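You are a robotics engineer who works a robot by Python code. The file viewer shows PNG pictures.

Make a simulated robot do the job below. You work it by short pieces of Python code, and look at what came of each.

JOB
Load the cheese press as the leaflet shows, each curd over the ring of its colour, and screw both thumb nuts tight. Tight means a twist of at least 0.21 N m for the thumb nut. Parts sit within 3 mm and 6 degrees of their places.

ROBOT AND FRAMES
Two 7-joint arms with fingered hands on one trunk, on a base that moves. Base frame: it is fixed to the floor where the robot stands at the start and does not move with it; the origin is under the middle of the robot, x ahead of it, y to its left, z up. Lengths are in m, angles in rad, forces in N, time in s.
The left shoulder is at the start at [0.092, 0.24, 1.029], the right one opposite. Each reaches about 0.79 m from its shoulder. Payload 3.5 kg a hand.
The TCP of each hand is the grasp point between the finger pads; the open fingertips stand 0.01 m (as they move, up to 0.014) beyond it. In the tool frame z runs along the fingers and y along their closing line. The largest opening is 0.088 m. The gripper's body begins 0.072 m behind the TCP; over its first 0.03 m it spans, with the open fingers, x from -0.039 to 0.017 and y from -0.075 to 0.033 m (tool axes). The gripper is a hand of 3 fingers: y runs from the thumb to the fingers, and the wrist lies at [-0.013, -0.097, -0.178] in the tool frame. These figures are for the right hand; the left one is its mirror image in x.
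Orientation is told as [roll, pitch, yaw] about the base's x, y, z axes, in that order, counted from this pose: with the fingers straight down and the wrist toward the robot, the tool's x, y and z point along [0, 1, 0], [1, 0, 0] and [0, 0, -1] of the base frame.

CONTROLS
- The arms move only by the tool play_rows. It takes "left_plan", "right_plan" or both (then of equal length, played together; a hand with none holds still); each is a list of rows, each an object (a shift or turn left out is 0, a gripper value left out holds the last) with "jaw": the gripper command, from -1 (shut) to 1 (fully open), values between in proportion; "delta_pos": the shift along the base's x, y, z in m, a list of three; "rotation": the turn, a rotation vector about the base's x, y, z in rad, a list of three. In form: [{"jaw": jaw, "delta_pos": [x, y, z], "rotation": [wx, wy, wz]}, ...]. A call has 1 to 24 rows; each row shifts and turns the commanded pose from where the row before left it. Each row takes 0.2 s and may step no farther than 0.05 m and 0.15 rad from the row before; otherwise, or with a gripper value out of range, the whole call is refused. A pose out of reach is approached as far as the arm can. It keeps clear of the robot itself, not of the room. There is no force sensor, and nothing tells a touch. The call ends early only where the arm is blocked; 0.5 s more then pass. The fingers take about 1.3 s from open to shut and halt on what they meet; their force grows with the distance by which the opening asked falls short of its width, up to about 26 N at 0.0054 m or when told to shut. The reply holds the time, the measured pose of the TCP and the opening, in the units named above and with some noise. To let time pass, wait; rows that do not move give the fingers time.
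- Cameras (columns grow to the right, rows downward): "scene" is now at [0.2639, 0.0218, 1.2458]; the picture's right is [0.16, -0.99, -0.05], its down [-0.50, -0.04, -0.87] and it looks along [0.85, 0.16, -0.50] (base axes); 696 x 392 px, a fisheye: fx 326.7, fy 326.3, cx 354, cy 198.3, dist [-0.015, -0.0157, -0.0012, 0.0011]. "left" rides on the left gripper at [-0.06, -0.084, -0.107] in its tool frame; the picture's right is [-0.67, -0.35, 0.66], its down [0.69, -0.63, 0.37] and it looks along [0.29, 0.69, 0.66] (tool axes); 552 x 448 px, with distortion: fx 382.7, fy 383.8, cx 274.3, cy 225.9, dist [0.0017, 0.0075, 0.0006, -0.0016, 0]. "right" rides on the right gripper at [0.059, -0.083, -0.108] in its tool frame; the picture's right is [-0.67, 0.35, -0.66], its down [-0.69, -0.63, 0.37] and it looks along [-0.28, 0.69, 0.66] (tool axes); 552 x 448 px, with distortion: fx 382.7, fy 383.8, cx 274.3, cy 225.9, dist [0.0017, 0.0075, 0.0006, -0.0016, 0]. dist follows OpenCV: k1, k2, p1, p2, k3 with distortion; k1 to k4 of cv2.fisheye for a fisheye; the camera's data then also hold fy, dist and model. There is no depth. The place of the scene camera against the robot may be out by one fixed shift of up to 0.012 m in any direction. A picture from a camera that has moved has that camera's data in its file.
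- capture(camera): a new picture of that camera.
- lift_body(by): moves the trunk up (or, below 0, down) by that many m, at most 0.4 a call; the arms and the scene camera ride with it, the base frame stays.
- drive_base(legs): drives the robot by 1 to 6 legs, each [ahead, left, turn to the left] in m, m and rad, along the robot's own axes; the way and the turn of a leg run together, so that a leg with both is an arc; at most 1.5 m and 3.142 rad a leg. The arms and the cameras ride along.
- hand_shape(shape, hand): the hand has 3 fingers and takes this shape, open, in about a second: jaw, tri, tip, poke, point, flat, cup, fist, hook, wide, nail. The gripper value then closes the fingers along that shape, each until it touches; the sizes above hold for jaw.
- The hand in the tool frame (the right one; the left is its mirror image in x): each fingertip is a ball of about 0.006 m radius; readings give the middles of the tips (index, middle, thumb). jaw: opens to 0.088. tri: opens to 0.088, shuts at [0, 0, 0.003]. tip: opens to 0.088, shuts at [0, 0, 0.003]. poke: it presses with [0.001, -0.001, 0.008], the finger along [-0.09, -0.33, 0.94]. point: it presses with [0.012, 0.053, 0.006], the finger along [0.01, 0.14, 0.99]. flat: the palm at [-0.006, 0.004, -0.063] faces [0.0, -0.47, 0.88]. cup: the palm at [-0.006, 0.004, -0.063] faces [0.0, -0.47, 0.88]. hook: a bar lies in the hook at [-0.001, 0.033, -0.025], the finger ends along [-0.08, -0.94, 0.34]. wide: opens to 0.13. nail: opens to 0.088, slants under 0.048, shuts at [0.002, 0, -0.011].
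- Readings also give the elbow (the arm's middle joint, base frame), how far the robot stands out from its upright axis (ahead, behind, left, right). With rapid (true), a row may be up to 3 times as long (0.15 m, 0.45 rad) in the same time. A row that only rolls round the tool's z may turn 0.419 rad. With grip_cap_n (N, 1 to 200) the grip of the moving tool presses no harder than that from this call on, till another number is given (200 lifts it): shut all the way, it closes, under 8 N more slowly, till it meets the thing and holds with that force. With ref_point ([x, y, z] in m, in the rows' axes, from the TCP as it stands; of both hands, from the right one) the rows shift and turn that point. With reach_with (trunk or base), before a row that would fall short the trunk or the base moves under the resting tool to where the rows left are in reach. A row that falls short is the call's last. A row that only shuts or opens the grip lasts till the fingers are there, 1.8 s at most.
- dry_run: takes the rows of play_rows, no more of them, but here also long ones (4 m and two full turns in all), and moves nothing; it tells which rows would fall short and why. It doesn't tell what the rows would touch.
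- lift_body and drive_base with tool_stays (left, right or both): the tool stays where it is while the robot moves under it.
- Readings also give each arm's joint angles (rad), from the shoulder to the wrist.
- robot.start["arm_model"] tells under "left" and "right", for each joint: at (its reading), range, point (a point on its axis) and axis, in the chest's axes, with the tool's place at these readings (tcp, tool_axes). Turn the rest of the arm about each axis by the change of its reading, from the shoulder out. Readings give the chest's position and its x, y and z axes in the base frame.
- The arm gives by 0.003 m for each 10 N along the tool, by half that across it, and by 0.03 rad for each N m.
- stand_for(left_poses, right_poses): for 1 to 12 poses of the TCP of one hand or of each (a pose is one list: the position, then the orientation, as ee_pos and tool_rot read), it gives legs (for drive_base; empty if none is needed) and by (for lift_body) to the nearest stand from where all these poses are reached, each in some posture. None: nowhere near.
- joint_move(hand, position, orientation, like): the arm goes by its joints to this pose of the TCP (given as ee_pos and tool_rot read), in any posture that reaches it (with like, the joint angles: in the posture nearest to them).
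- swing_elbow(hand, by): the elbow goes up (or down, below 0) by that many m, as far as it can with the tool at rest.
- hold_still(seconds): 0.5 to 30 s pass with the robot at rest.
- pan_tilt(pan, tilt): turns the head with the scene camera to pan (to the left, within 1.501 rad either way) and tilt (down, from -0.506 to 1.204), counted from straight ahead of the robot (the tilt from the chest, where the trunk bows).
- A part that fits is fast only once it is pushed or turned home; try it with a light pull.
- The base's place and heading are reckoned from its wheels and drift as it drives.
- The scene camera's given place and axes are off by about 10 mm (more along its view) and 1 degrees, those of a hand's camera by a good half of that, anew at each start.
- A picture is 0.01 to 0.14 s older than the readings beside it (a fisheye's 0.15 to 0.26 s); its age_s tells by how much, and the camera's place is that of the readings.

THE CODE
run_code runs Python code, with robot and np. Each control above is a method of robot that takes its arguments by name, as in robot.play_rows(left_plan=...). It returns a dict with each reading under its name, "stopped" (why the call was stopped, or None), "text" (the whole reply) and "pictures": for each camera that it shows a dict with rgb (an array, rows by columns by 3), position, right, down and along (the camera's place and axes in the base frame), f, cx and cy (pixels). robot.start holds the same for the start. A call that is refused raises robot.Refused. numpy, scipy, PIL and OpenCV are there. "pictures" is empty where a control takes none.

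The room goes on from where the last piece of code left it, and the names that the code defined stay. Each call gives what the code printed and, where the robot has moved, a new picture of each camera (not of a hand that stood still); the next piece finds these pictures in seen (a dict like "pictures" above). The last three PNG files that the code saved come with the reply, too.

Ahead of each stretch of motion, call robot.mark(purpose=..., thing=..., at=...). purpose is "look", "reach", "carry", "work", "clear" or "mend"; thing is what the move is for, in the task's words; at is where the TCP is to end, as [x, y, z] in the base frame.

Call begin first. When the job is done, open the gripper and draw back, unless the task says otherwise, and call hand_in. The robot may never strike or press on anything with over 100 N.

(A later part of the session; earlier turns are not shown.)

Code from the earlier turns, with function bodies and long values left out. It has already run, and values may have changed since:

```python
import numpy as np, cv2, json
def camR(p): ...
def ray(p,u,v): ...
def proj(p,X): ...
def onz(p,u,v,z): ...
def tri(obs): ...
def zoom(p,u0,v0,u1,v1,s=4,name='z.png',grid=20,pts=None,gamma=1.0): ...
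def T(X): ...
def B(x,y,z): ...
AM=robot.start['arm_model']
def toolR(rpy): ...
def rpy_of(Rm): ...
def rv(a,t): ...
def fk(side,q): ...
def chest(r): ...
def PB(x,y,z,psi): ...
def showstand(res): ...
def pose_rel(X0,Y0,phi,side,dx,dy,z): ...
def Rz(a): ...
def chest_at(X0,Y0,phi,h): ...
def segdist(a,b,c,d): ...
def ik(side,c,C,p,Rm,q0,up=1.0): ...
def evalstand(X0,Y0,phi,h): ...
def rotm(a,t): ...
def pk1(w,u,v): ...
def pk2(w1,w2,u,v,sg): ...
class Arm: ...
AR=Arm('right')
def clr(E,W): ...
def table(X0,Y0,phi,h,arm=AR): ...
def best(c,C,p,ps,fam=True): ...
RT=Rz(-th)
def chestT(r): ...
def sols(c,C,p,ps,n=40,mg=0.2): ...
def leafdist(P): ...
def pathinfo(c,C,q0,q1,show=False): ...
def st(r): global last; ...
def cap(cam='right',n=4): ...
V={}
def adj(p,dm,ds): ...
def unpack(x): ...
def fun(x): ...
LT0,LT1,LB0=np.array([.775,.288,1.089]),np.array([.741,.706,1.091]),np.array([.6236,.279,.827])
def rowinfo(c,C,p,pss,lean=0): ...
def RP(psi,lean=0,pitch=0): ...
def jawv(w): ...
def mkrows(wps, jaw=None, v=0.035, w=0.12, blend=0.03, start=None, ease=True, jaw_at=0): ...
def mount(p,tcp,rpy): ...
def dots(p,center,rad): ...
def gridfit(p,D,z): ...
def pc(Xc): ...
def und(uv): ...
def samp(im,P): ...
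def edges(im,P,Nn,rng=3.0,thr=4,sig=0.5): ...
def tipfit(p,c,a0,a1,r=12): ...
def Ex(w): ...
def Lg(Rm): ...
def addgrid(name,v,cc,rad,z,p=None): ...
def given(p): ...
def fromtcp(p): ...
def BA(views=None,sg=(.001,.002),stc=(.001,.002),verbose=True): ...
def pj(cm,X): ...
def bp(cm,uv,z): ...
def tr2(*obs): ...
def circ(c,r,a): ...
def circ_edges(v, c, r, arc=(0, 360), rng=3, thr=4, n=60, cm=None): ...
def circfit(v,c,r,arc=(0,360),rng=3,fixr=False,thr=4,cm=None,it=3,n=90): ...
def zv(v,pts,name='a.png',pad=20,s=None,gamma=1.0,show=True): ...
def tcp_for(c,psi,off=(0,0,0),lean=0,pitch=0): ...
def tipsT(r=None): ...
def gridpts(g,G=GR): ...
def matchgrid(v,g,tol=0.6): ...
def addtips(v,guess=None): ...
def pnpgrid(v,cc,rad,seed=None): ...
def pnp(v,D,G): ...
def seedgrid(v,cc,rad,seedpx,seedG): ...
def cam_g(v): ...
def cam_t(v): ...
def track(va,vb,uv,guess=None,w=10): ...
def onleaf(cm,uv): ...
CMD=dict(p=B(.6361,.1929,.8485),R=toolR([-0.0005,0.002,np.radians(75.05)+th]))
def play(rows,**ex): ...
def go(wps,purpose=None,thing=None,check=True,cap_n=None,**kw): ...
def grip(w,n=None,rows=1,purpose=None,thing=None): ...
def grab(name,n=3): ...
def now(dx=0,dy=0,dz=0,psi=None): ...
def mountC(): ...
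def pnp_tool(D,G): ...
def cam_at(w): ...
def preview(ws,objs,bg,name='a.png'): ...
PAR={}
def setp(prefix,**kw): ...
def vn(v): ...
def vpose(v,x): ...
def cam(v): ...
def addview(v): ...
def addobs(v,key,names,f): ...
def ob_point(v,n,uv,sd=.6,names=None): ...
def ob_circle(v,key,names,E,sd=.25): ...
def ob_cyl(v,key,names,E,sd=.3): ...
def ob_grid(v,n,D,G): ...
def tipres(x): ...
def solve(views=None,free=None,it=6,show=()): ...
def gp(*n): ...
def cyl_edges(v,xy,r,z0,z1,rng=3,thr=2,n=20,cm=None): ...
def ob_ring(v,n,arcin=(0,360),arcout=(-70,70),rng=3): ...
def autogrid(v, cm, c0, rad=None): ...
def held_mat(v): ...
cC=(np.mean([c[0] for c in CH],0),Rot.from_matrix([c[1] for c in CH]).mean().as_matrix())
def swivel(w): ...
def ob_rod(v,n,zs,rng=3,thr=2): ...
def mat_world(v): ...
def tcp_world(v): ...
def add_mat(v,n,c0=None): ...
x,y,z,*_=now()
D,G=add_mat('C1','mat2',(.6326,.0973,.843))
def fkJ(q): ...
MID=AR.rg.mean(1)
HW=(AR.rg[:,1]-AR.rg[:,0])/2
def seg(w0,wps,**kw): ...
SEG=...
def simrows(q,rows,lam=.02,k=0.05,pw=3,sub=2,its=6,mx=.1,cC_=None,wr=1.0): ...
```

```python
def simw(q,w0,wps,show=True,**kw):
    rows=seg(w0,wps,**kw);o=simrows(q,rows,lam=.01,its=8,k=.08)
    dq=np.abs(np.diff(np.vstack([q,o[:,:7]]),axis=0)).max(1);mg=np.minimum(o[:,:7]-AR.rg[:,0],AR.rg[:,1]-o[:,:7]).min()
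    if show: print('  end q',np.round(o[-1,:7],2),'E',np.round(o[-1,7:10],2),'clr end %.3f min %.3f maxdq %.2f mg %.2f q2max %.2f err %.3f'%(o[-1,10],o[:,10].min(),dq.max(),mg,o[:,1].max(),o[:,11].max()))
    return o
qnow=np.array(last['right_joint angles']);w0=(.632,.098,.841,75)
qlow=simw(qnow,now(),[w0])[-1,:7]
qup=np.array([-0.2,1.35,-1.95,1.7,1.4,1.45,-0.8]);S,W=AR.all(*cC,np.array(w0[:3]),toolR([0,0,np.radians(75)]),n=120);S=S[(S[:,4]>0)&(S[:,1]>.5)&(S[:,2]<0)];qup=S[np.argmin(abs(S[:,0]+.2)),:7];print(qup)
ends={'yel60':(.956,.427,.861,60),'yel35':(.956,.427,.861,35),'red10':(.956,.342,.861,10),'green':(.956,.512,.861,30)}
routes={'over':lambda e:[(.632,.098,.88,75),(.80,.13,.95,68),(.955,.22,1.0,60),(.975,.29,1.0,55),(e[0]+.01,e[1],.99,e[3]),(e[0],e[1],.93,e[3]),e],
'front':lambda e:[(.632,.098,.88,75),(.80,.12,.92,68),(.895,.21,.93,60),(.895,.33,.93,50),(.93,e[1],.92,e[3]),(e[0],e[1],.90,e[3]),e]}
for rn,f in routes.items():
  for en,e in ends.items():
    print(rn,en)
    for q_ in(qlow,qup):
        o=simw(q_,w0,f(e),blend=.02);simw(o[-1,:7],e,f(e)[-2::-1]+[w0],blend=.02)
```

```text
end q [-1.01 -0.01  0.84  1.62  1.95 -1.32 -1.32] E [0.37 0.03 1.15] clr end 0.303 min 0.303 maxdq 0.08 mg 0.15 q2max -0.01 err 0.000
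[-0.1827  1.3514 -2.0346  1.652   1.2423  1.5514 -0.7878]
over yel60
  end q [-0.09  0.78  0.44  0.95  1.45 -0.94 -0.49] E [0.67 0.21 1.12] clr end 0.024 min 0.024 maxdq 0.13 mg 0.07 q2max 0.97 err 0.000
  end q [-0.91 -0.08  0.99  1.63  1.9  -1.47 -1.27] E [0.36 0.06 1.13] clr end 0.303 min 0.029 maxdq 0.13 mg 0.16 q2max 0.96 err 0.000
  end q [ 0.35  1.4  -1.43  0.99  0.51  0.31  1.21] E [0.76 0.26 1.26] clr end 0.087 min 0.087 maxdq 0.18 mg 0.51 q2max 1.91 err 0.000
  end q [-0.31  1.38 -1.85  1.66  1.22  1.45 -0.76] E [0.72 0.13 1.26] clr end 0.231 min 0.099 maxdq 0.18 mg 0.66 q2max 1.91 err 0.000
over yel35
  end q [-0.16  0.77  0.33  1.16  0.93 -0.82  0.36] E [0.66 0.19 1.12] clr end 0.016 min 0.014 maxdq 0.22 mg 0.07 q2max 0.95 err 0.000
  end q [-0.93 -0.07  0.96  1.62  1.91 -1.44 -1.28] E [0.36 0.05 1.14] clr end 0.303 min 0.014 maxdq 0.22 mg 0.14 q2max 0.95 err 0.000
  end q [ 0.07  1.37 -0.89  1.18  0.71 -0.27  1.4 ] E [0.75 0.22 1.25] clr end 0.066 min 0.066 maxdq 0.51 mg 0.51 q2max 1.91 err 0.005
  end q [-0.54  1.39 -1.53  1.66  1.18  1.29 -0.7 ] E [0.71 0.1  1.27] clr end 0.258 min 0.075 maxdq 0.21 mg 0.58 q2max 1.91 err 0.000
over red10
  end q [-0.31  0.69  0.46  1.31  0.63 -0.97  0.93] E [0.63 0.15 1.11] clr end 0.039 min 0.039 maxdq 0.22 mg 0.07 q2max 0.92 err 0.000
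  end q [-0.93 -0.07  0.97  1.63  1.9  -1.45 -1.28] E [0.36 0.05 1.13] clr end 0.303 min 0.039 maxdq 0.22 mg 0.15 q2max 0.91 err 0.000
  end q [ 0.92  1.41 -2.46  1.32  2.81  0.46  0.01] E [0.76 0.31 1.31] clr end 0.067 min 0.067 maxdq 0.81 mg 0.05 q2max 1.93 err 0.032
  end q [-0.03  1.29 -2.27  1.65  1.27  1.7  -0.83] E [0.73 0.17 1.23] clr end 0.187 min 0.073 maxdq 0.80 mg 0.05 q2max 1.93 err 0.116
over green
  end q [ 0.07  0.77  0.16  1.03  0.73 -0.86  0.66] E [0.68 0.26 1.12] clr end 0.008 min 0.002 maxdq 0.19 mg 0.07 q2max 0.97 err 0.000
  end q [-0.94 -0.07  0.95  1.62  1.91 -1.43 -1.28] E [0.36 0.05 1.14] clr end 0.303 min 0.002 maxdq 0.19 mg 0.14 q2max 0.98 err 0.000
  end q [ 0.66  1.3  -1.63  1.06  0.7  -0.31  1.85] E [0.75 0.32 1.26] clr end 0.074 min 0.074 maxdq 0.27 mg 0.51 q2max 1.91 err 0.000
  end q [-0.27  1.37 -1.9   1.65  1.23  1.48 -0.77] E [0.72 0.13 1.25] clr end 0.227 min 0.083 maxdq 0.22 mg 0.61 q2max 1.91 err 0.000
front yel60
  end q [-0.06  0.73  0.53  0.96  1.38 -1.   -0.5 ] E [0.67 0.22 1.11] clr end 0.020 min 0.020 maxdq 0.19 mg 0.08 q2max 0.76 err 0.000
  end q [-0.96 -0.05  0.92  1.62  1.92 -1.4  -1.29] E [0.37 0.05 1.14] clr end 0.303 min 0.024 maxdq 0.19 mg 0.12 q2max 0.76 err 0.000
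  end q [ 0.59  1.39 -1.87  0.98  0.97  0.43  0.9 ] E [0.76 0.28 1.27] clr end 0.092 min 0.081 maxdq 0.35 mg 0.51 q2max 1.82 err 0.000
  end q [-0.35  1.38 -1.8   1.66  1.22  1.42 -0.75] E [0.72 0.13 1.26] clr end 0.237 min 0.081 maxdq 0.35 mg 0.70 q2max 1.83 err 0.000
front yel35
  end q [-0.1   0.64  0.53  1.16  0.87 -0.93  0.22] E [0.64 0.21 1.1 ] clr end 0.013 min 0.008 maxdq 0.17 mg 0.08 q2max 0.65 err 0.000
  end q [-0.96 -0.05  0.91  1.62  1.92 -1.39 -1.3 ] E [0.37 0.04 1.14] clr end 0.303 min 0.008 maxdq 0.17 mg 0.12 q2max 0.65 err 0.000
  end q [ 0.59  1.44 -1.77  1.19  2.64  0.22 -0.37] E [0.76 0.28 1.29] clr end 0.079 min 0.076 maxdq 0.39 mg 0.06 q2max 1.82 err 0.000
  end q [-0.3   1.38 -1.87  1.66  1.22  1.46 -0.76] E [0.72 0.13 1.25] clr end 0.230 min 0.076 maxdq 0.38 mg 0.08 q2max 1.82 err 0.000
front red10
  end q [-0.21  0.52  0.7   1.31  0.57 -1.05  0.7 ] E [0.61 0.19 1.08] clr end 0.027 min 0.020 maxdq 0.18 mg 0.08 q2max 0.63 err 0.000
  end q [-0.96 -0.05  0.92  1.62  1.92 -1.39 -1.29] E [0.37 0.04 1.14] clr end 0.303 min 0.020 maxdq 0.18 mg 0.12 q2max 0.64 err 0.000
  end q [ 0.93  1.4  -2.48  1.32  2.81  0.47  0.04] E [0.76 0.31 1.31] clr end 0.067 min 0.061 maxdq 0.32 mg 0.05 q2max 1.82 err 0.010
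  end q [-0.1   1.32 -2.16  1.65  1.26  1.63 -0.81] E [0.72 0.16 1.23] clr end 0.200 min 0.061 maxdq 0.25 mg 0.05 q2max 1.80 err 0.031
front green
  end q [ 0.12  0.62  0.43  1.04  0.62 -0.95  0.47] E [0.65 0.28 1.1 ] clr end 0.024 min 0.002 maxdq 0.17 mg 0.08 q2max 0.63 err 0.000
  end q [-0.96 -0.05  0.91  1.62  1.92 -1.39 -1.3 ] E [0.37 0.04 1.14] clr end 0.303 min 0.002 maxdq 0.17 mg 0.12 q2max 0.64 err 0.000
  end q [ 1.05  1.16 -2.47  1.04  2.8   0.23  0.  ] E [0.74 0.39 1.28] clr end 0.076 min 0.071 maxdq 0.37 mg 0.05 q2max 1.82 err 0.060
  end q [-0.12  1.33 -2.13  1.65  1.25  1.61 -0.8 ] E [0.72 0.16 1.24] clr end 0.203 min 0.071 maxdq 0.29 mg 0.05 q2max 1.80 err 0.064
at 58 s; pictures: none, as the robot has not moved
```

```python
def handsph(g,obj=None):
    S=[(.005,g+.006,.004,.007),(-.009,g+.006,.004,.007),(0,-g-.006,.003,.007),(.005,g+.008,-.015,.009),(-.009,g+.008,-.015,.009),(.007,g*.7+.014,-.04,.012),(-.011,g*.7+.014,-.04,.012),(-.005,.024,-.072,.022),(0,-g-.01,-.02,.011),(0,-g*.6-.022,-.045,.016),(-.002,-.035,-.075,.022),
       (-.011,.005,-.09,.028),(-.011,-.025,-.1,.028),(-.011,-.05,-.115,.03),(-.013,-.064,-.134,.042),(-.013,-.097,-.178,.045),(.066,-.092,-.116,.028),(.03,-.08,-.135,.025)]
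    return np.array(S+(obj or []))
CYL={'rodR':(.956,.287,.977,.004),'rodL':(.9565,.567,.977,.004),'m1':(.896,.155,.88,.029),'m2':(.855,-.043,.88,.029),'m3':(.871,-.144,.88,.029),'fol1':(.722,.189,.868,.009),'fol2':(.791,.195,.868,.009),'fol3':(.604,-.094,.868,.009),'cred':(.922,.035,.868,.023),'cyel':(.694,-.117,.868,.023),'cgreen':(.616,-.204,.868,.023)}
def leafd(P):
    u=LT0-LB0;v=LT1-LT0;v=v/np.linalg.norm(v);L=np.linalg.norm(u);u=u/L;d=P-LB0
    a=np.clip(d@u,0,L);b=np.clip(d@v,0,.42);e=np.linalg.norm(d-a[...,None]*u-b[...,None]*v,axis=-1)
    w=np.linalg.norm(np.maximum(np.stack([P[...,0]-.80,.36-P[...,1],P[...,2]-1.02],-1),0),axis=-1)+(P[...,0]<.7)
    return np.minimum(e,w)
def clearance(qs,g=.03,obj=None,skip=(),cC_=None):
    c,C=cC_ or cC;H=handsph(g,obj);best={}
    for i,q in enumerate(qs):
        p,Rm,pts,_=fkJ(q);p=c+C@p+FKOFF;Rm=C@Rm;E=c+C@pts[3]+FKOFF;W=c+C@pts[5]+FKOFF
        P=np.vstack([p+H[:,:3]@Rm.T,np.linspace(E,W,10)]);r_=np.r_[H[:,3],[.04]*10];ds={'leaf':leafd(P)-r_,'wall':1.05-P[:,0]-r_,'table':P[:,2]-r_-.828}
        for n,(x,y,z,rr) in CYL.items():
            if n not in skip: ds[n]=np.hypot(np.maximum(np.hypot(P[:,0]-x,P[:,1]-y)-rr,0),np.maximum(P[:,2]-z,0))-r_
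        for n,d in ds.items():
            if n not in best or d.min()<best[n][0]: best[n]=(round(float(d.min()),3),i,int(d.argmin()))
    return {n:b for n,b in best.items() if b[0]<.045}
FKOFF=np.array([0,.002,0.])
def post(w,E=None,fam='up'):
    S,W=AR.all(*cC,np.array(w[:3])-FKOFF,RT@RP(*w[3:]),n=240);S=S[(S[:,4]>0)&(S[:,4]<2.4)&(S[:,1]>0.6)&(S[:,2]<0)]
    return S[np.argmin(abs(S[:,0]-E)),:7]
def jpath(q0,q1,n=30): return [q0+s*(q1-q0) for s in np.linspace(0,1,n)]
def showj(qs):
    for q in qs[::3]+[qs[-1]]:
        p,Rm,pts,_=fkJ(q);print('   ',np.round(cC[0]+cC[1]@p,3),np.round(np.degrees(rpy_of(cC[1]@Rm))),np.round(cC[0]+cC[1]@pts[3],2))
matobj=[(x,y,0,.004) for x,y in circ([0,0,0],.025,np.arange(8)*np.pi/4)[:,:2]]
for w0,w1,q1 in(((.70,.10,.93,70),(.956,.427,1.0,50),.55),((.70,.10,.93,70),(.956,.36,1.01,15),.5),((.70,.10,.93,70),(.956,.49,1.0,30),.6),((.82,.13,.98,60),(.956,.427,1.0,50),.55)):
    qa,qb=post(w0,-.15),post(w1,q1);print(np.round(qa,2),np.round(qb,2));qs=jpath(qa,qb);showj(qs);print(clearance(qs,.029,matobj))
```

```text
[-0.15  1.68 -2.06  1.8   1.13  1.52 -0.57] [ 0.67  1.84 -1.66  1.49  0.01  0.06  2.04]
    [0.7   0.098 0.93 ] [ 0. -0. 70.] [0.74 0.16 1.34]
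    [0.695 0.141 0.919] [11. -0. 72.] [0.75 0.17 1.34]
    [0.694 0.176 0.913] [19.  2. 75.] [0.75 0.18 1.34]
    [0.701 0.204 0.908] [24.  5. 77.] [0.75 0.19 1.35]
    [0.718 0.23  0.905] [25.  9. 79.] [0.75 0.2  1.35]
    [0.744 0.255 0.905] [24. 13. 78.] [0.75 0.2  1.36]
    [0.779 0.284 0.908] [20. 16. 75.] [0.75 0.21 1.37]
    [0.822 0.316 0.918] [14. 17. 70.] [0.75 0.21 1.37]
    [0.871 0.354 0.938] [ 7. 14. 63.] [0.75 0.22 1.38]
    [0.922 0.396 0.97 ] [ 2.  7. 55.] [0.75 0.22 1.39]
    [0.956 0.425 1.   ] [ 0.  0. 50.] [0.75 0.22 1.39]
{'leaf': (-0.02, 21, 16), 'fol1': (0.026, 9, 22)}
[-0.15  1.68 -2.06  1.8   1.13  1.52 -0.57] [ 0.5   1.96 -1.53  1.71  0.69 -0.43  2.11]
    [0.7   0.098 0.93 ] [ 0. -0. 70.] [0.74 0.16 1.34]
    [0.697 0.132 0.918] [ 9.  2. 69.] [0.74 0.17 1.35]
    [0.7  0.16 0.91] [15.  7. 69.] [0.75 0.18 1.35]
    [0.71  0.185 0.905] [19. 12. 67.] [0.75 0.18 1.36]
    [0.728 0.207 0.902] [20. 17. 65.] [0.75 0.19 1.37]
    [0.754 0.23  0.904] [17. 21. 59.] [0.75 0.19 1.38]
    [0.788 0.254 0.91 ] [12. 23. 52.] [0.75 0.2  1.39]
    [0.829 0.28  0.923] [ 6. 21. 42.] [0.75 0.2  1.39]
    [0.875 0.309 0.946] [ 1. 16. 32.] [0.75 0.2  1.4 ]
    [0.923 0.338 0.98 ] [-1.  7. 22.] [0.74 0.2  1.41]
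    [0.956 0.358 1.01 ] [ 0. -0. 15.] [0.74 0.2  1.42]
{'leaf': (-0.026, 21, 16), 'rodR': (0.03, 27, 22), 'fol1': (0.02, 8, 1), 'fol2': (0.031, 14, 22)}
[-0.15  1.68 -2.06  1.8   1.13  1.52 -0.57] [ 0.61  1.72 -1.36  1.51  1.06 -0.51  1.53]
    [0.7   0.098 0.93 ] [ 0. -0. 70.] [0.74 0.16 1.34]
    [0.705 0.14  0.907] [ 6.  1. 71.] [0.75 0.17 1.34]
    [0.716 0.181 0.889] [11.  3. 72.] [0.75 0.18 1.34]
    [0.732 0.221 0.877] [13.  6. 72.] [0.75 0.19 1.34]
    [0.755 0.261 0.871] [14.  9. 71.] [0.75 0.2  1.34]
    [0.784 0.302 0.873] [12. 11. 67.] [0.76 0.21 1.34]
    [0.817 0.344 0.882] [ 9. 12. 62.] [0.76 0.22 1.35]
    [0.854 0.386 0.9  ] [ 6. 12. 55.] [0.76 0.23 1.35]
    [0.892 0.427 0.929] [ 2.  9. 46.] [0.76 0.23 1.36]
    [0.931 0.465 0.968] [ 0.  4. 37.] [0.76 0.24 1.36]
    [0.956 0.488 1.   ] [ 0.  0. 30.] [0.76 0.25 1.37]
{'leaf': (-0.025, 17, 16), 'table': (0.024, 13, 1), 'fol1': (0.003, 9, 2), 'fol2': (0.028, 9, 22)}
[-0.15  1.91 -1.85  1.69  1.15  1.25 -0.02] [ 0.67  1.84 -1.66  1.49  0.01  0.06  2.04]
    [0.82  0.128 0.98 ] [ 0. -0. 60.] [0.74 0.18 1.4 ]
    [0.81  0.16  0.966] [ 7.  3. 62.] [0.74 0.18 1.4 ]
    [0.804 0.188 0.955] [13.  6. 63.] [0.74 0.18 1.4 ]
    [0.805 0.214 0.947] [16.  9. 65.] [0.74 0.19 1.4 ]
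    [0.812 0.238 0.942] [16. 12. 65.] [0.75 0.19 1.39]
    [0.826 0.263 0.94 ] [15. 15. 65.] [0.75 0.2  1.39]
    [0.847 0.291 0.941] [12. 15. 63.] [0.75 0.2  1.39]
    [0.873 0.322 0.947] [ 9. 14. 60.] [0.75 0.21 1.39]
    [0.903 0.357 0.96 ] [ 5. 11. 56.] [0.75 0.21 1.39]
    [0.935 0.397 0.981] [ 1.  5. 52.] [0.75 0.22 1.39]
    [0.956 0.425 1.   ] [ 0.  0. 50.] [0.75 0.22 1.39]
{'leaf': (-0.006, 20, 16)}
at 58 s; pictures: none, as the robot has not moved
```

```python
def swiv(w,n=60):
    S,W=AR.all(*cC,np.array(w[:3])-FKOFF,RT@RP(*w[3:]),n=n);S=S[(S[:,4]>-.3)&(S[:,4]<2.6)&(S[:,1]>0.5)&(S[:,2]<0.8)&(S[:,10]>1.2)];return S
for en,e in dict(yel45=(.956,.427,.861,45),yel20=(.956,.427,.861,20),red10=(.956,.342,.861,10,4),red20=(.956,.342,.861,20,4)).items():
    h=(e[0],e[1],.99,*e[3:]);print(en)
    for s_ in swiv(h,36):
        o=simw(s_[:7],h,[e],show=False,v=.02);print('  hover',np.round(s_[:11][[0,1,2,4,5,8,9,10]],2),'-> ',np.round(o[-1,:10],2),'%.3f'%o[:,10].min(),clearance(o[:,:7],.029,matobj,skip=CYL.keys()-{'rodR','rodL'}))
```

```text
0.055 {'leaf': (0.013, 7, 32), 'table': (0.022, 7, 0), 'rodR': (0.019, 5, 11)}
  hover [-0.21  1.9  -0.82  0.81 -0.58  0.75  0.2   1.4 ] ->  [-0.1   1.44 -0.83  1.33  0.63 -0.63  2.03  0.75  0.19  1.27] 0.056 {'leaf': (0.015, 7, 32), 'table': (0.022, 7, 0), 'rodR': (0.019, 6, 11)}
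  hover [-0.09  1.9  -0.94  0.8  -0.57  0.75  0.2   1.4 ] ->  [-0.04  1.47 -0.94  1.34  0.61 -0.61  2.09  0.75  0.2   1.27] 0.057 {'leaf': (0.016, 7, 32), 'table': (0.022, 7, 0), 'rodR': (0.019, 6, 11)}
  hover [ 0.02  1.9  -1.06  0.79 -0.57  0.75  0.21  1.4 ] ->  [ 0.03  1.49 -1.05  1.34  0.58 -0.59  2.16  0.75  0.21  1.28] 0.058 {'leaf': (0.018, 7, 32), 'table': (0.022, 7, 0), 'rodR': (0.019, 6, 11)}
  hover [ 0.14  1.91 -1.18  0.78 -0.57  0.75  0.21  1.4 ] ->  [ 0.1   1.5  -1.17  1.34  0.56 -0.58  2.22  0.75  0.22  1.28] 0.059 {'leaf': (0.02, 7, 32), 'table': (0.022, 7, 0), 'rodR': (0.019, 6, 11)}
  hover [ 0.26  1.91 -1.31  0.77 -0.57  0.75  0.21  1.41] ->  [ 0.18  1.51 -1.28  1.34  0.53 -0.56  2.29  0.76  0.22  1.29] 0.061 {'leaf': (0.021, 7, 32), 'table': (0.022, 7, 0), 'rodR': (0.019, 6, 11)}
  hover [ 0.38  1.91 -1.43  0.76 -0.57  0.75  0.21  1.41] ->  [ 0.25  1.52 -1.39  1.34  0.5  -0.55  2.35  0.76  0.23  1.29] 0.061 {'leaf': (0.022, 7, 32), 'table': (0.022, 7, 0), 'rodR': (0.019, 6, 11)}
  hover [ 0.5   1.91 -1.55  0.75 -0.56  0.75  0.21  1.41] ->  [ 0.33  1.52 -1.5   1.34  0.47 -0.53  2.42  0.76  0.24  1.29] 0.062 {'leaf': (0.023, 7, 32), 'table': (0.022, 7, 0), 'rodR': (0.019, 6, 11)}
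  hover [ 0.61  1.91 -1.67  0.75 -0.56  0.75  0.21  1.41] ->  [ 0.4   1.52 -1.61  1.34  0.44 -0.52  2.48  0.76  0.24  1.3 ] 0.063 {'leaf': (0.024, 7, 32), 'table': (0.022, 7, 0), 'rodR': (0.019, 6, 11)}
  hover [ 0.73  1.91 -1.79  0.74 -0.56  0.75  0.21  1.41] ->  [ 0.47  1.52 -1.71  1.34  0.41 -0.51  2.54  0.76  0.25  1.3 ] 0.064 {'leaf': (0.025, 7, 16), 'table': (0.022, 7, 0), 'rodR': (0.019, 6, 11)}
  hover [ 0.85  1.91 -1.91  0.73 -0.56  0.75  0.21  1.41] ->  [ 0.54  1.52 -1.81  1.34  0.38 -0.5   2.61  0.76  0.26  1.3 ] 0.064 {'leaf': (0.025, 7, 16), 'table': (0.022, 7, 0), 'rodR': (0.019, 6, 11)}
  hover [ 0.97  1.91 -2.03  0.72 -0.56  0.75  0.21  1.41] ->  [ 0.6   1.51 -1.9   1.34  0.35 -0.49  2.67  0.76  0.27  1.3 ] 0.065 {'leaf': (0.025, 7, 16), 'table': (0.022, 7, 0), 'rodR': (0.019, 6, 11)}
  hover [ 1.08  1.9  -2.15  0.71 -0.55  0.75  0.21  1.41] ->  [ 0.66  1.5  -1.98  1.34  0.32 -0.49  2.73  0.76  0.27  1.31] 0.065 {'leaf': (0.025, 7, 16), 'table': (0.022, 7, 0), 'rodR': (0.019, 6, 11)}
  hover [ 1.2   1.9  -2.28  0.7  -0.55  0.75  0.21  1.41] ->  [ 0.71  1.49 -2.06  1.34  0.29 -0.48  2.79  0.76  0.28  1.31] 0.065 {'leaf': (0.025, 7, 16), 'table': (0.022, 7, 0), 'rodR': (0.019, 6, 11)}
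  hover [ 1.32  1.9  -2.4   0.69 -0.54  0.75  0.22  1.41] ->  [ 0.75  1.48 -2.12  1.34  0.27 -0.48  2.84  0.76  0.28  1.31] 0.066 {'leaf': (0.025, 7, 16), 'table': (0.022, 7, 0), 'rodR': (0.019, 6, 11)}
  hover [ 1.44  1.89 -2.53  0.67 -0.54  0.75  0.22  1.41] ->  [ 0.78  1.47 -2.18  1.34  0.25 -0.48  2.89  0.76  0.29  1.31] 0.066 {'leaf': (0.025, 7, 16), 'table': (0.022, 7, 0), 'rodR': (0.019, 6, 11)}
red20
  hover [-0.92  1.68  0.07  0.87 -0.58  0.73  0.15  1.37] ->  [-0.36  1.25 -0.31  1.3   0.66 -0.59  1.48  0.72  0.15  1.23] 0.056 {'leaf': (0.014, 7, 32), 'table': (0.022, 7, 0), 'rodR': (0.016, 7, 12)}
  hover [-0.8   1.4   0.25  0.99 -0.82  0.71  0.11  1.31] ->  [-0.4   1.1  -0.07  1.3   0.71 -0.69  1.24  0.7   0.14  1.2 ] 0.053 {'leaf': (0.01, 7, 32), 'table': (0.022, 7, 0), 'rodR': (0.016, 6, 12)}
  hover [-0.68  1.17  0.38  1.01 -1.03  0.69  0.09  1.25] ->  [-0.4   0.95  0.13  1.3   0.72 -0.78  1.03  0.68  0.13  1.17] 0.049 {'leaf': (0.007, 7, 32), 'table': (0.022, 7, 0), 'rodR': (0.016, 6, 12)}
  hover [-0.92  1.83 -0.07  0.73 -0.47  0.74  0.18  1.39] ->  [-0.33  1.31 -0.42  1.31  0.63 -0.56  1.58  0.73  0.16  1.24] 0.057 {'leaf': (0.016, 7, 32), 'table': (0.022, 7, 0), 'rodR': (0.016, 7, 12)}
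  hover [-0.8   1.88 -0.25  0.65 -0.43  0.74  0.19  1.4 ] ->  [-0.3   1.34 -0.49  1.31  0.61 -0.54  1.65  0.73  0.16  1.25] 0.058 {'leaf': (0.016, 4, 16), 'table': (0.022, 7, 0), 'rodR': (0.016, 7, 12)}
  hover [-0.68  1.9  -0.38  0.62 -0.42  0.74  0.2   1.4 ] ->  [-0.28  1.36 -0.55  1.31  0.58 -0.52  1.7   0.73  0.17  1.25] 0.058 {'leaf': (0.016, 4, 16), 'table': (0.022, 7, 0), 'rodR': (0.016, 7, 12)}
  hover [-0.56  1.91 -0.51  0.6  -0.41  0.74  0.2   1.41] ->  [-0.25  1.39 -0.62  1.31  0.56 -0.51  1.77  0.74  0.17  1.26] 0.059 {'leaf': (0.016, 4, 16), 'table': (0.022, 7, 0), 'rodR': (0.016, 7, 12)}
  hover [-0.45  1.91 -0.63  0.59 -0.41  0.74  0.2   1.41] ->  [-0.2   1.42 -0.71  1.31  0.52 -0.49  1.84  0.74  0.18  1.26] 0.060 {'leaf': (0.016, 4, 16), 'table': (0.022, 7, 0), 'rodR': (0.016, 7, 12)}
  hover [-0.33  1.92 -0.75  0.58 -0.41  0.74  0.2   1.41] ->  [-0.16  1.44 -0.79  1.32  0.49 -0.48  1.92  0.74  0.18  1.27] 0.060 {'leaf': (0.016, 4, 16), 'table': (0.022, 7, 0), 'rodR': (0.016, 7, 12)}
  hover [-0.21  1.92 -0.88  0.56 -0.41  0.74  0.2   1.41] ->  [-0.1   1.47 -0.89  1.32  0.45 -0.46  2.01  0.75  0.19  1.27] 0.061 {'leaf': (0.016, 4, 16), 'table': (0.022, 7, 0), 'rodR': (0.016, 7, 12)}
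  hover [-0.09  1.92 -1.    0.56 -0.41  0.74  0.2   1.41] ->  [-0.04  1.49 -0.99  1.32  0.4  -0.45  2.09  0.75  0.2   1.28] 0.062 {'leaf': (0.016, 4, 16), 'table': (0.022, 7, 0), 'rodR': (0.016, 7, 12)}
  hover [ 0.02  1.92 -1.12  0.55 -0.41  0.75  0.2   1.41] ->  [ 0.02  1.5  -1.09  1.32  0.36 -0.44  2.17  0.75  0.2   1.28] 0.062 {'leaf': (0.016, 4, 16), 'table': (0.022, 7, 0), 'rodR': (0.016, 7, 12)}
  hover [ 0.14  1.92 -1.23  0.54 -0.41  0.75  0.2   1.41] ->  [ 0.09  1.51 -1.19  1.33  0.32 -0.43  2.25  0.75  0.21  1.29] 0.063 {'leaf': (0.016, 4, 16), 'table': (0.022, 7, 0), 'rodR': (0.016, 7, 12)}
  hover [ 0.26  1.92 -1.35  0.53 -0.41  0.75  0.21  1.41] ->  [ 0.15  1.52 -1.29  1.33  0.27 -0.43  2.34  0.76  0.22  1.29] 0.063 {'leaf': (0.016, 4, 16), 'table': (0.022, 7, 0), 'rodR': (0.016, 7, 12)}
  hover [ 0.38  1.92 -1.47  0.52 -0.41  0.75  0.21  1.41] ->  [ 0.22  1.53 -1.39  1.33  0.22 -0.42  2.42  0.76  0.23  1.29] 0.064 {'leaf': (0.016, 4, 16), 'table': (0.022, 7, 0), 'rodR': (0.016, 7, 12)}
  hover [ 0.5   1.92 -1.59  0.51 -0.41  0.75  0.21  1.41] ->  [ 0.29  1.53 -1.49  1.33  0.18 -0.42  2.5   0.76  0.23  1.3 ] 0.065 {'leaf': (0.016, 4, 16), 'table': (0.022, 7, 0), 'rodR': (0.016, 7, 12)}
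  hover [ 0.61  1.92 -1.71  0.5  -0.41  0.75  0.21  1.41] ->  [ 0.36  1.53 -1.59  1.33  0.13 -0.42  2.57  0.76  0.24  1.3 ] 0.065 {'leaf': (0.016, 4, 16), 'table': (0.022, 7, 0), 'rodR': (0.016, 7, 12)}
  hover [ 0.73  1.92 -1.83  0.49 -0.41  0.75  0.21  1.41] ->  [ 0.42  1.53 -1.68  1.33  0.09 -0.42  2.65  0.76  0.24  1.3 ] 0.065 {'leaf': (0.016, 4, 16), 'table': (0.022, 7, 0), 'rodR': (0.016, 7, 12)}
  hover [ 0.85  1.92 -1.95  0.48 -0.41  0.75  0.21  1.41] ->  [ 0.48  1.53 -1.77  1.33  0.05 -0.42  2.72  0.76  0.25  1.3 ] 0.066 {'leaf': (0.016, 4, 16), 'table': (0.022, 7, 0), 'rodR': (0.016, 7, 12)}
  hover [ 0.97  1.92 -2.07  0.48 -0.4   0.75  0.21  1.41] ->  [ 0.54  1.52 -1.85  1.33  0.01 -0.42  2.79  0.76  0.26  1.3 ] 0.066 {'leaf': (0.016, 4, 16), 'table': (0.022, 7, 0), 'rodR': (0.016, 7, 12)}
  hover [ 1.08  1.92 -2.19  0.47 -0.4   0.75  0.21  1.41] ->  [ 0.59  1.52 -1.93  1.33 -0.02 -0.42  2.86  0.76  0.26  1.3 ] 0.067 {'leaf': (0.016, 4, 16), 'table': (0.022, 7, 0), 'rodR': (0.016, 7, 12)}
  hover [ 1.2   1.92 -2.31  0.46 -0.4   0.75  0.21  1.41] ->  [ 0.64  1.51 -2.    1.32 -0.05 -0.42  2.92  0.76  0.27  1.31] 0.067 {'leaf': (0.016, 4, 16), 'table': (0.022, 7, 0), 'rodR': (0.016, 7, 12)}
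  hover [ 1.32  1.92 -2.43  0.45 -0.4   0.75  0.21  1.41] ->  [ 0.66  1.5  -2.04  1.32 -0.07 -0.43  2.95  0.76  0.27  1.31] 0.067 {'leaf': (0.016, 4, 16), 'table': (0.022, 7, 0), 'rodR': (0.016, 7, 12)}
  hover [ 1.44  1.91 -2.55  0.44 -0.4   0.75  0.21  1.41] ->  [ 0.66  1.5  -2.04  1.32 -0.07 -0.43  2.95  0.76  0.27  1.31] 0.067 {'leaf': (0.016, 4, 16), 'table': (0.022, 7, 0), 'rodR': (0.016, 7, 12)}
at 58 s; pictures: none, as the robot has not moved
```

```python
e=(.956,.427,.861,50);h=(e[0],e[1],.99,50)
for s_ in swiv(h,24):
    o=simw(s_[:7],h,[e],show=False,v=.02);print('  hover',np.round(s_[:11][[0,1,2,4,5,8,9,10]],2),'-> ',np.round(o[-1,4:10],2),'%.3f'%o[:,10].min())
def rel_move(v,target_tool,seen_tool):
    # shift of the hand (table axes) that brings a point seen at seen_tool to target_tool
    return RT@V[v]['cmd'][1]@(np.array(seen_tool)-np.array(target_tool))
mt=pnp_tool(D,G)[0];d=rel_move('C1',(-.0005,-.0012,-.0012),mt);print(mt,d)
go([now(*d)],'reach','drainage mat',v=.01)
grip(0,5);C2=grab('C2');hm=held_mat('C2')
```

```text
hover [-0.44  1.2   0.26  1.45 -0.83  0.71  0.14  1.24] ->  [ 1.39 -0.65 -0.07  0.69  0.19  1.16] 0.036
  hover [-0.44  1.63 -0.26  1.7  -0.31  0.75  0.17  1.34] ->  [ 1.65 -0.35 -0.04  0.73  0.19  1.21] 0.057
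  hover [-0.26  1.74 -0.57  1.86 -0.18  0.75  0.19  1.36] ->  [ 1.78 -0.25 -0.09  0.74  0.2   1.22] 0.063
  hover [-0.08  1.78 -0.81  2.03 -0.12  0.75  0.2   1.37] ->  [ 1.92 -0.19 -0.16  0.74  0.21  1.23] 0.067
  hover [ 0.1   1.8  -1.02  2.24 -0.09  0.75  0.21  1.37] ->  [ 2.11 -0.14 -0.31  0.75  0.22  1.24] 0.071
  hover [ 0.28  1.81 -1.23  2.56 -0.06  0.75  0.22  1.38] ->  [ 2.42 -0.1  -0.58  0.75  0.22  1.25] 0.074
  hover [ 0.46  1.81 -1.44 -0.16  0.05  0.76  0.22  1.38] ->  [-0.16  0.08  1.99  0.75  0.23  1.26] 0.077
  hover [ 0.64  1.81 -1.64  0.33  0.05  0.76  0.23  1.38] ->  [0.37 0.08 1.5  0.75 0.24 1.26] 0.079
  hover [ 0.82  1.81 -1.84  0.71  0.07  0.76  0.23  1.39] ->  [0.88 0.11 1.04 0.76 0.25 1.27] 0.082
  hover [ 1.    1.8  -2.05  0.96  0.09  0.76  0.24  1.39] ->  [1.32 0.23 0.7  0.76 0.27 1.28] 0.086
  hover [ 1.18  1.78 -2.26  1.13  0.12  0.76  0.25  1.39] ->  [1.49 0.35 0.63 0.76 0.3  1.28] 0.089
  hover [ 1.36  1.75 -2.49  1.27  0.17  0.76  0.26  1.4 ] ->  [1.57 0.45 0.62 0.76 0.31 1.29] 0.089
[-0.0009  0.0015  0.0219] [ 0.0011  0.0025 -0.0231]
t 59.5 stop None TCP [0.6315 0.0986 0.8403] rp [ 0.001 -0.002] psi 75.1 gap 0.0732 q [-1.009, -0.012, 0.834, 1.63, 1.943, -1.306, -1.314] E [0.368 0.038 1.159] clr 0.299
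   cmd [0.6331 0.1005 0.8419] err mm/mrad [-1.6 -1.9 -1.6  2.2  0.4  1. ]
t 61.2 stop None TCP [0.6319 0.0988 0.8404] rp [0.001 0.   ] psi 75.1 gap 0.0536 q [-1.009, -0.01, 0.834, 1.632, 1.941, -1.306, -1.314] E [0.368 0.038 1.159] clr 0.299
   cmd [0.6331 0.1005 0.8419] err mm/mrad [-1.2 -1.7 -1.5  0.3  1.   1. ]
[[0.0048, 0.032, 0.0039], [-0.0092, 0.0326, 0.0024], [-0.0002, -0.0336, 0.0027]]
C2 held 52 [-0.0011 -0.0015 -0.0017] [ 0.0141 -0.0039 -0.9999]
at 61 s; pictures: scene, right
```

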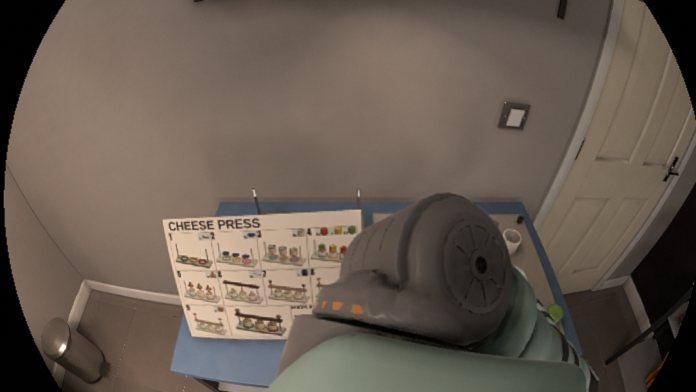

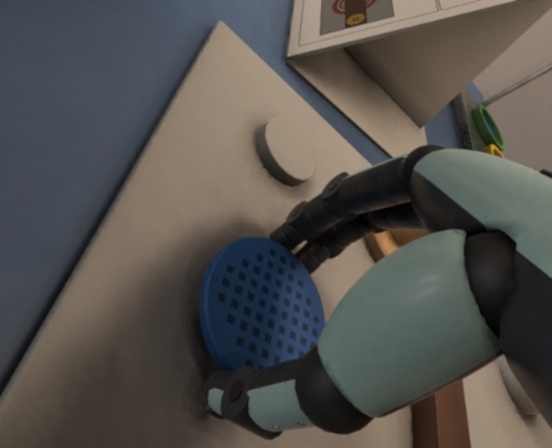

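```python
def plan(wps,g=.03,obj=None,skip=(),**kw):
    rows=mkrows(wps,start=(CMD['p'],CMD['R']),**kw);q=np.array(last['right_joint angles']);o=simrows(q,rows,lam=.01,its=8,k=.08)
    dq=np.abs(np.diff(np.vstack([q,o[:,:7]]),axis=0)).max();mg=np.minimum(o[:,:7]-AR.rg[:,0],AR.rg[:,1]-o[:,:7]).min()
    cl=clearance(o[:,:7],g,obj,skip)
    print('plan n',len(rows),'end q',np.round(o[-1,:7],2),'E',np.round(o[-1,7:10],2),'maxdq %.2f mg %.2f err %.3f'%(dq,mg,o[:,11].max()),cl);return cl,o
def safe(wps,purpose=None,thing=None,g=.03,obj=None,skip=(),lim=.008,jaw=None,cap_n=None,**kw):
    cl,o=plan(wps,g,obj,skip,**kw)
    bad={n:b for n,b in cl.items() if b[0]<lim and n!='table'}
    if bad: raise RuntimeError('too close %s'%bad)
    return go(wps,purpose,thing,jaw=jaw,cap_n=cap_n,**kw)
x,y,z,*_=now();w=tcp_for((*gp('yel.x','yel.y'),.99),35,hm[0]);w=(w[0]+.001,w[1]+.001,*w[2:])
safe([(x,y,z+.035,75),(x+.03,y,.91,73),(.82,.13,.96,65),(.94,.22,1.005,58),(.96,.30,1.008,50),(w[0],w[1]-.04,1.0,38),w],'carry','drainage mat',obj=matobj,blend=.02,v=.04)
C3=grab('C3')
for s_ in swiv(now(),24):
    o=simw(s_[:7],now(),[now(dz=-.128)],show=False,v=.02);print('  hover',np.round(s_[:11][[0,1,2,4,5,8,9,10]],3),'-> ',np.round(o[-1,4:10],2),'%.3f'%o[:,10].min())
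```

```text
plan n 17 end q [-0.3   0.94  0.46  1.51  1.1  -1.17  0.65] E [0.69 0.15 1.17] maxdq 0.24 mg 0.05 err 0.000 {'leaf': (0.041, 16, 31), 'table': (0.02, 0, 1), 'rodR': (0.018, 11, 0)}
t 65.7 stop None TCP [0.9571 0.4298 0.9876] rp [-0.003 -0.001] psi 34.8 gap 0.0534 q [-0.269, 0.878, 0.513, 1.525, 1.075, -1.244, 0.625] E [0.678 0.163 1.151] clr 0.073
   cmd [0.9575 0.4299 0.9883] err mm/mrad [-0.5 -0.1 -0.7 -1.9 -2.5 -3.8]
  hover [-0.436  1.265  0.174  1.174 -0.857  0.722  0.141  1.249] ->  [ 0.99 -0.62  0.63  0.7   0.18  1.17] 0.028
  hover [-0.436  1.572 -0.174  1.157 -0.538  0.744  0.167  1.323] ->  [ 0.98 -0.45  0.88  0.73  0.19  1.21] 0.046
  hover [-0.256  1.717 -0.52   1.064 -0.381  0.751  0.192  1.355] ->  [ 0.9  -0.34  1.09  0.74  0.21  1.23] 0.057
  hover [-0.077  1.764 -0.761  0.988 -0.325  0.753  0.204  1.366] ->  [ 0.8  -0.29  1.27  0.75  0.22  1.24] 0.063
  hover [ 0.102  1.789 -0.979  0.916 -0.291  0.754  0.211  1.373] ->  [ 0.68 -0.25  1.45  0.75  0.23  1.25] 0.067
  hover [ 0.281  1.802 -1.187  0.846 -0.267  0.755  0.218  1.377] ->  [ 0.55 -0.22  1.63  0.75  0.23  1.26] 0.070
  hover [ 0.46   1.809 -1.391  0.774 -0.248  0.756  0.223  1.381] ->  [ 0.42 -0.2   1.81  0.75  0.24  1.26] 0.072
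  hover [ 0.639  1.811 -1.593  0.697 -0.232  0.756  0.228  1.385] ->  [ 0.28 -0.19  1.98  0.76  0.25  1.27] 0.073
  hover [ 0.818  1.808 -1.795  0.608 -0.216  0.756  0.233  1.388] ->  [ 0.15 -0.19  2.15  0.76  0.25  1.27] 0.075
  hover [ 0.997  1.8   -1.999  0.499 -0.202  0.757  0.239  1.392] ->  [ 0.01 -0.19  2.33  0.76  0.26  1.27] 0.076
  hover [ 1.176  1.784 -2.209  0.35  -0.188  0.757  0.246  1.396] ->  [-0.13 -0.19  2.51  0.76  0.26  1.28] 0.077
  hover [ 1.355  1.756 -2.431  0.124 -0.178  0.757  0.256  1.4  ] ->  [-0.29 -0.2   2.74  0.76  0.27  1.28] 0.078
at 66 s; pictures: scene, right
```

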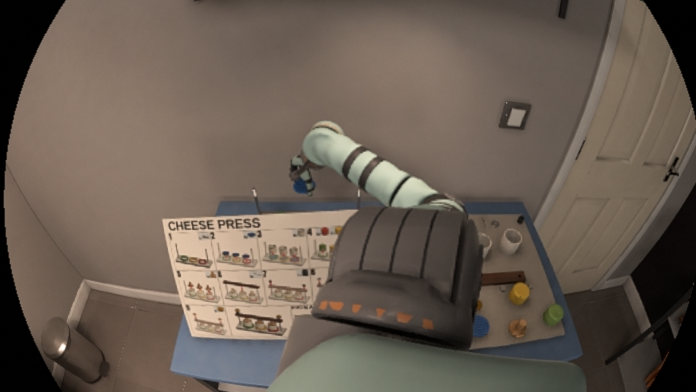

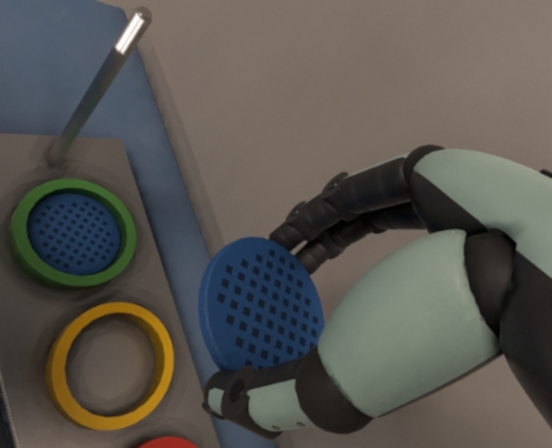

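```python
def swing(z):
    r=st(robot.swing_elbow(hand='right',by=float(z-T(last['right_elbow'])[2])));return r
add_mat('C3','matG');ob_ring('C3','green');ob_ring('C3','yel');ob_rod('C3','rodL',[(.87,.95)],3);solve(show=('yel.',))
robot.mark(purpose="carry",thing="drainage mat",at=[float(x) for x in B(.957,.429,.862)])
swing(1.385)
safe([now(dz=-.113)],obj=matobj,v=.025)
C4=grab('C4');zoom(C4,0,0,552,448,2,'a.png',gamma=.8)
```

```text
C3 matG 57 [0.9564 0.5123 0.0055]
C3 green ring.ri (90, 90, 0.11) [ 0.3 -0.3  0. ]
C3 green ring.ro (35, 35, 0.08) [0.  0.1 0. ]
C3 yel ring.ri (90, 90, 0.08) [ 0.3 -0.7  0. ]
C3 yel ring.ro (35, 35, 0.06) [0.2 0.  0. ]
poor: [('B2', 'rodL', 1.7)]
yel. {'x': (np.float64(0.9559), 1.01), 'y': (np.float64(0.4271), 0.44)}
t 67.8 stop None TCP [0.9565 0.4305 0.9868] rp [-0.001 -0.001] psi 34.7 gap 0.0535 q [0.258, 1.796, -1.166, 1.545, 0.796, -0.278, 1.6] E [0.754 0.222 1.38 ] clr 0.137
plan n 6 end q [ 0.16  1.44 -1.07  1.23  0.53 -0.25  1.68] E [0.75 0.23 1.27] maxdq 0.08 mg 0.80 err 0.000 {'leaf': (0.015, 5, 16), 'table': (0.033, 5, 0)}
t 70.1 stop None TCP [0.9559 0.4284 0.8752] rp [-0.003  0.   ] psi 34.8 gap 0.0537 q [0.182, 1.463, -1.114, 1.243, 0.476, -0.241, 1.758] E [0.755 0.234 1.278] clr 0.078
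   cmd [0.9575 0.4299 0.8753] err mm/mrad [-1.6 -1.5 -0.1 -2.5 -1.7 -3.8]
at 70 s; pictures: scene, right, a.png
```

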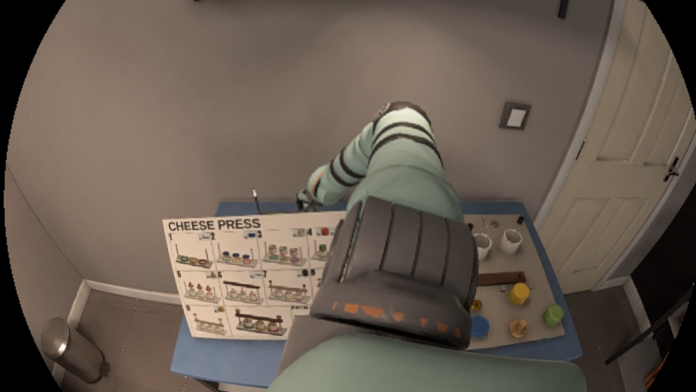

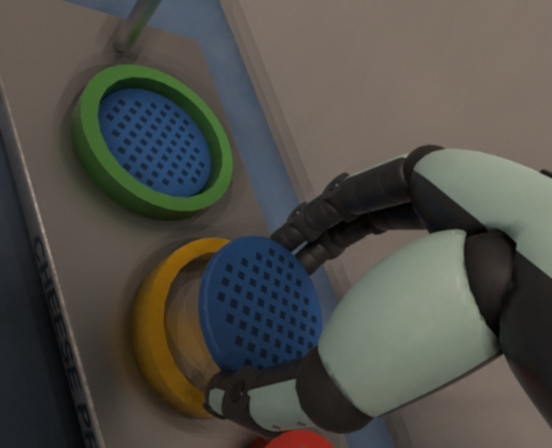

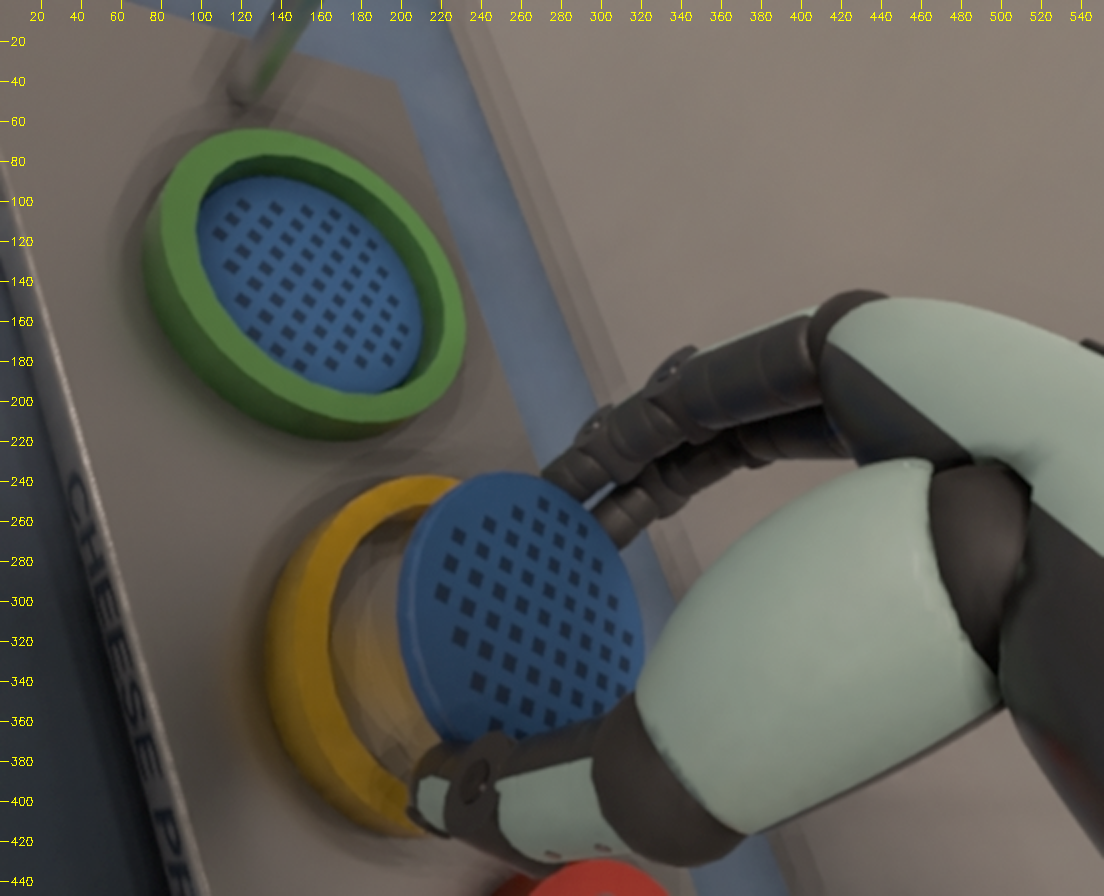

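```python
def report(v,n):
    m,nn=mat_world(v);off=m[:2]-gp(n+'.x',n+'.y');t=tcp_world(v)[0];print(v,'mat',m,'off mm',off*1000,'tcp',t,'tcp-cmd',(t-T(V[v]['cmd'][0]))*1000);return off,t
add_mat('C4','matG');ob_ring('C4','green');ob_ring('C4','yel',(95,205),(90,180));solve(show=('yel.','ring.'))
off,t=report('C4','yel')
go([now(-off[0],-off[1],.8607-t[2])],v=.008)
C5=grab('C5');add_mat('C5','matG');ob_ring('C5','green');ob_ring('C5','yel',(125,200),(95,180));solve(views=['C5'],free=[]);off,t=report('C5','yel')
```

```text
C4 matG 57 [0.9571 0.5142 0.0055]
C4 green ring.ri (88, 90, 0.11) [1.  1.6 0. ]
C4 green ring.ro (35, 35, 0.07) [0.2 0.2 0. ]
C4 yel ring.ri (28, 28, 0.07) [0.7 1.  0. ]
C4 yel ring.ro (22, 22, 0.08) [0.2 0.2 0. ]
poor: [('B2', 'rodL', 1.7)]
yel. {'x': (np.float64(0.9561), 1.0), 'y': (np.float64(0.4272), 0.42)}
ring. {'z': (np.float64(0.8496), 0.88), 'ri': (np.float64(0.0295), 0.06), 'ro': (np.float64(0.036), 0.07)}
C4 held 52 [-0.0009 -0.0012 -0.0011] [-0.0146  0.0009 -0.9999]
C4 mat [0.9558 0.4263 0.8754] off mm [-0.2717 -0.864 ] tcp [0.9563 0.4277 0.8743] tcp-cmd [-1.1968 -2.1642 -0.9318]
t 71.0 stop None TCP [0.9566 0.43   0.8613] rp [-0.003  0.   ] psi 34.8 gap 0.0537 q [0.19, 1.417, -1.119, 1.189, 0.469, -0.227, 1.74] E [0.754 0.24  1.266] clr 0.072
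   cmd [0.9578 0.4308 0.8616] err mm/mrad [-1.2 -0.7 -0.3 -2.5 -1.7 -3.8]
C5 matG 56 [0.9562 0.512  0.0055]
C5 green ring.ri (90, 90, 0.09) [-0.2 -0.7  0. ]
C5 green ring.ro (35, 35, 0.09) [-0.2 -0.   0. ]
C5 yel ring.ri (19, 19, 0.08) [-0.1 -0.4  0. ]
C5 yel ring.ro (16, 16, 0.09) [ 0.1 -0.1  0. ]
C5 held 52 [-0.0009 -0.0013 -0.0011] [-0.016   0.001  -0.9999]
C5 mat [0.9562 0.4285 0.8629] off mm [0.0888 1.3094] tcp [0.9567 0.43   0.8618] tcp-cmd [-1.1085 -0.7792  0.1624]
at 71 s; pictures: scene, right
```

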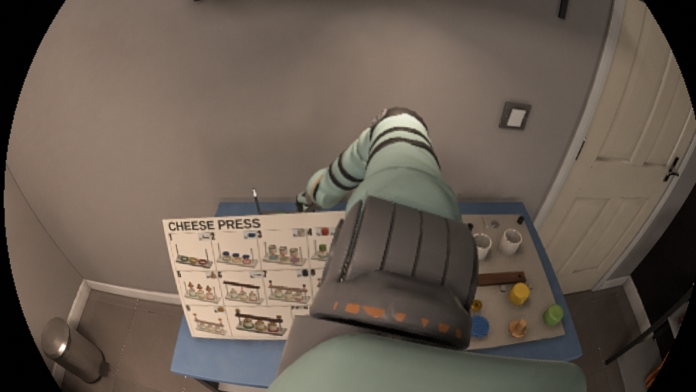

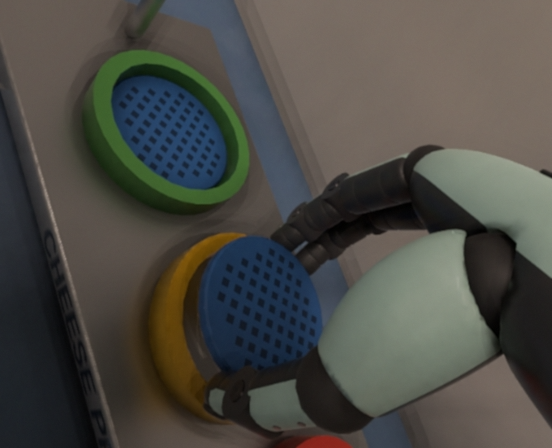

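```python
go([now(-off[0],-off[1]*.9,-.0005)],v=.008)
C6=grab('C6');add_mat('C6','matG');ob_ring('C6','green');ob_ring('C6','yel',(125,200),(95,180));solve(views=['C6'],free=[]);off,t=report('C6','yel')
if np.linalg.norm(off)<.0007:
    grip(.068,200,purpose='clear',thing='drainage mat');C7=grab('C7')
```

```text
t 71.5 stop None TCP [0.9568 0.4296 0.8613] rp [-0.003  0.   ] psi 34.8 gap 0.0537 q [0.187, 1.414, -1.114, 1.187, 0.464, -0.227, 1.742] E [0.754 0.237 1.264] clr 0.072
   cmd [0.9577 0.4296 0.8611] err mm/mrad [-0.9  0.1  0.2 -2.5 -1.7 -3.8]
C6 matG 56 [0.9566 0.5123 0.0055]
C6 green ring.ri (90, 90, 0.09) [ 0.3 -0.4  0. ]
C6 green ring.ro (35, 35, 0.06) [0.  0.1 0. ]
C6 yel ring.ri (19, 19, 0.11) [ 0.1 -0.6  0. ]
C6 yel ring.ro (17, 17, 0.09) [0.3 0.3 0. ]
C6 held 51 [-0.0008 -0.0014 -0.0013] [-0.0181  0.002  -0.9998]
C6 mat [0.9559 0.4279 0.8623] off mm [-0.2108  0.7287] tcp [0.9566 0.4294 0.861 ] tcp-cmd [-1.158  -0.1834 -0.1468]
at 72 s; pictures: scene
```

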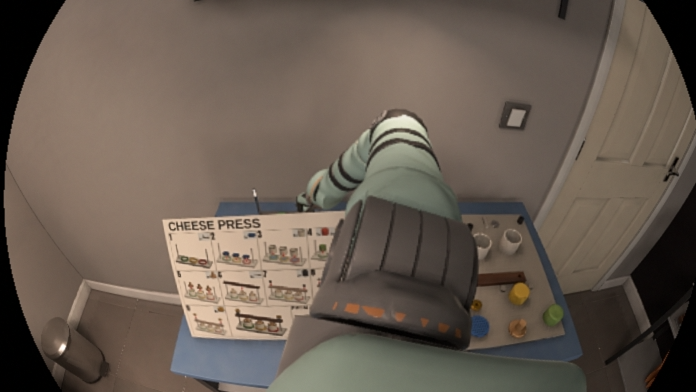

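```python
go([now(.0001,-.0006,0)],v=.008)
grip(.068,200,purpose='clear',thing='drainage mat');C7=grab('C7')
add_mat('C7','matG');ob_ring('C7','green');D,G=add_mat('C7','matY',(.9561,.4272,.8427));solve(views=['C7'],free=['matY.x','matY.y','matY.z','matY.t'],show=('matY.',));print(pnp('C7',D,G))
```

```text
t 71.9 stop None TCP [0.9567 0.4291 0.8607] rp [-0.003  0.   ] psi 34.8 gap 0.0537 q [0.187, 1.414, -1.115, 1.183, 0.466, -0.223, 1.74] E [0.754 0.237 1.264] clr 0.071
   cmd [0.9578 0.429  0.8611] err mm/mrad [-1.2  0.1 -0.4 -2.5 -1.7 -3.8]
t 73.0 stop None TCP [0.9563 0.429  0.861 ] rp [-0.003  0.   ] psi 34.8 gap 0.0695 q [0.183, 1.415, -1.112, 1.187, 0.464, -0.225, 1.742] E [0.753 0.237 1.266] clr 0.071
   cmd [0.9578 0.429  0.8611] err mm/mrad [-1.5 -0.  -0.1 -2.5 -1.7 -3.8]
[[0.0051, 0.0402, 0.0032], [-0.0099, 0.0406, 0.003], [0.0, -0.0399, 0.0032]]
C7 matG 56 [0.956  0.5124 0.0055]
C7 green ring.ri (90, 90, 0.09) [-0.3 -0.4  0. ]
C7 green ring.ro (35, 35, 0.09) [-0.2 -0.1  0. ]
C7 matY 56 [0.9556 0.4268 0.0055]
matY. {'x': (np.float64(0.9558), 0.13), 'y': (np.float64(0.4268), 0.06), 'z': (np.float64(0.8428), 0.17), 't': (np.float64(-0.7102), 1.16)}
(array([0.9558, 0.4268, 0.8428]), array([ 0.0014, -0.0024,  1.    ]), array([0.0912, 2.3303]))
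at 73 s; pictures: scene, right
```

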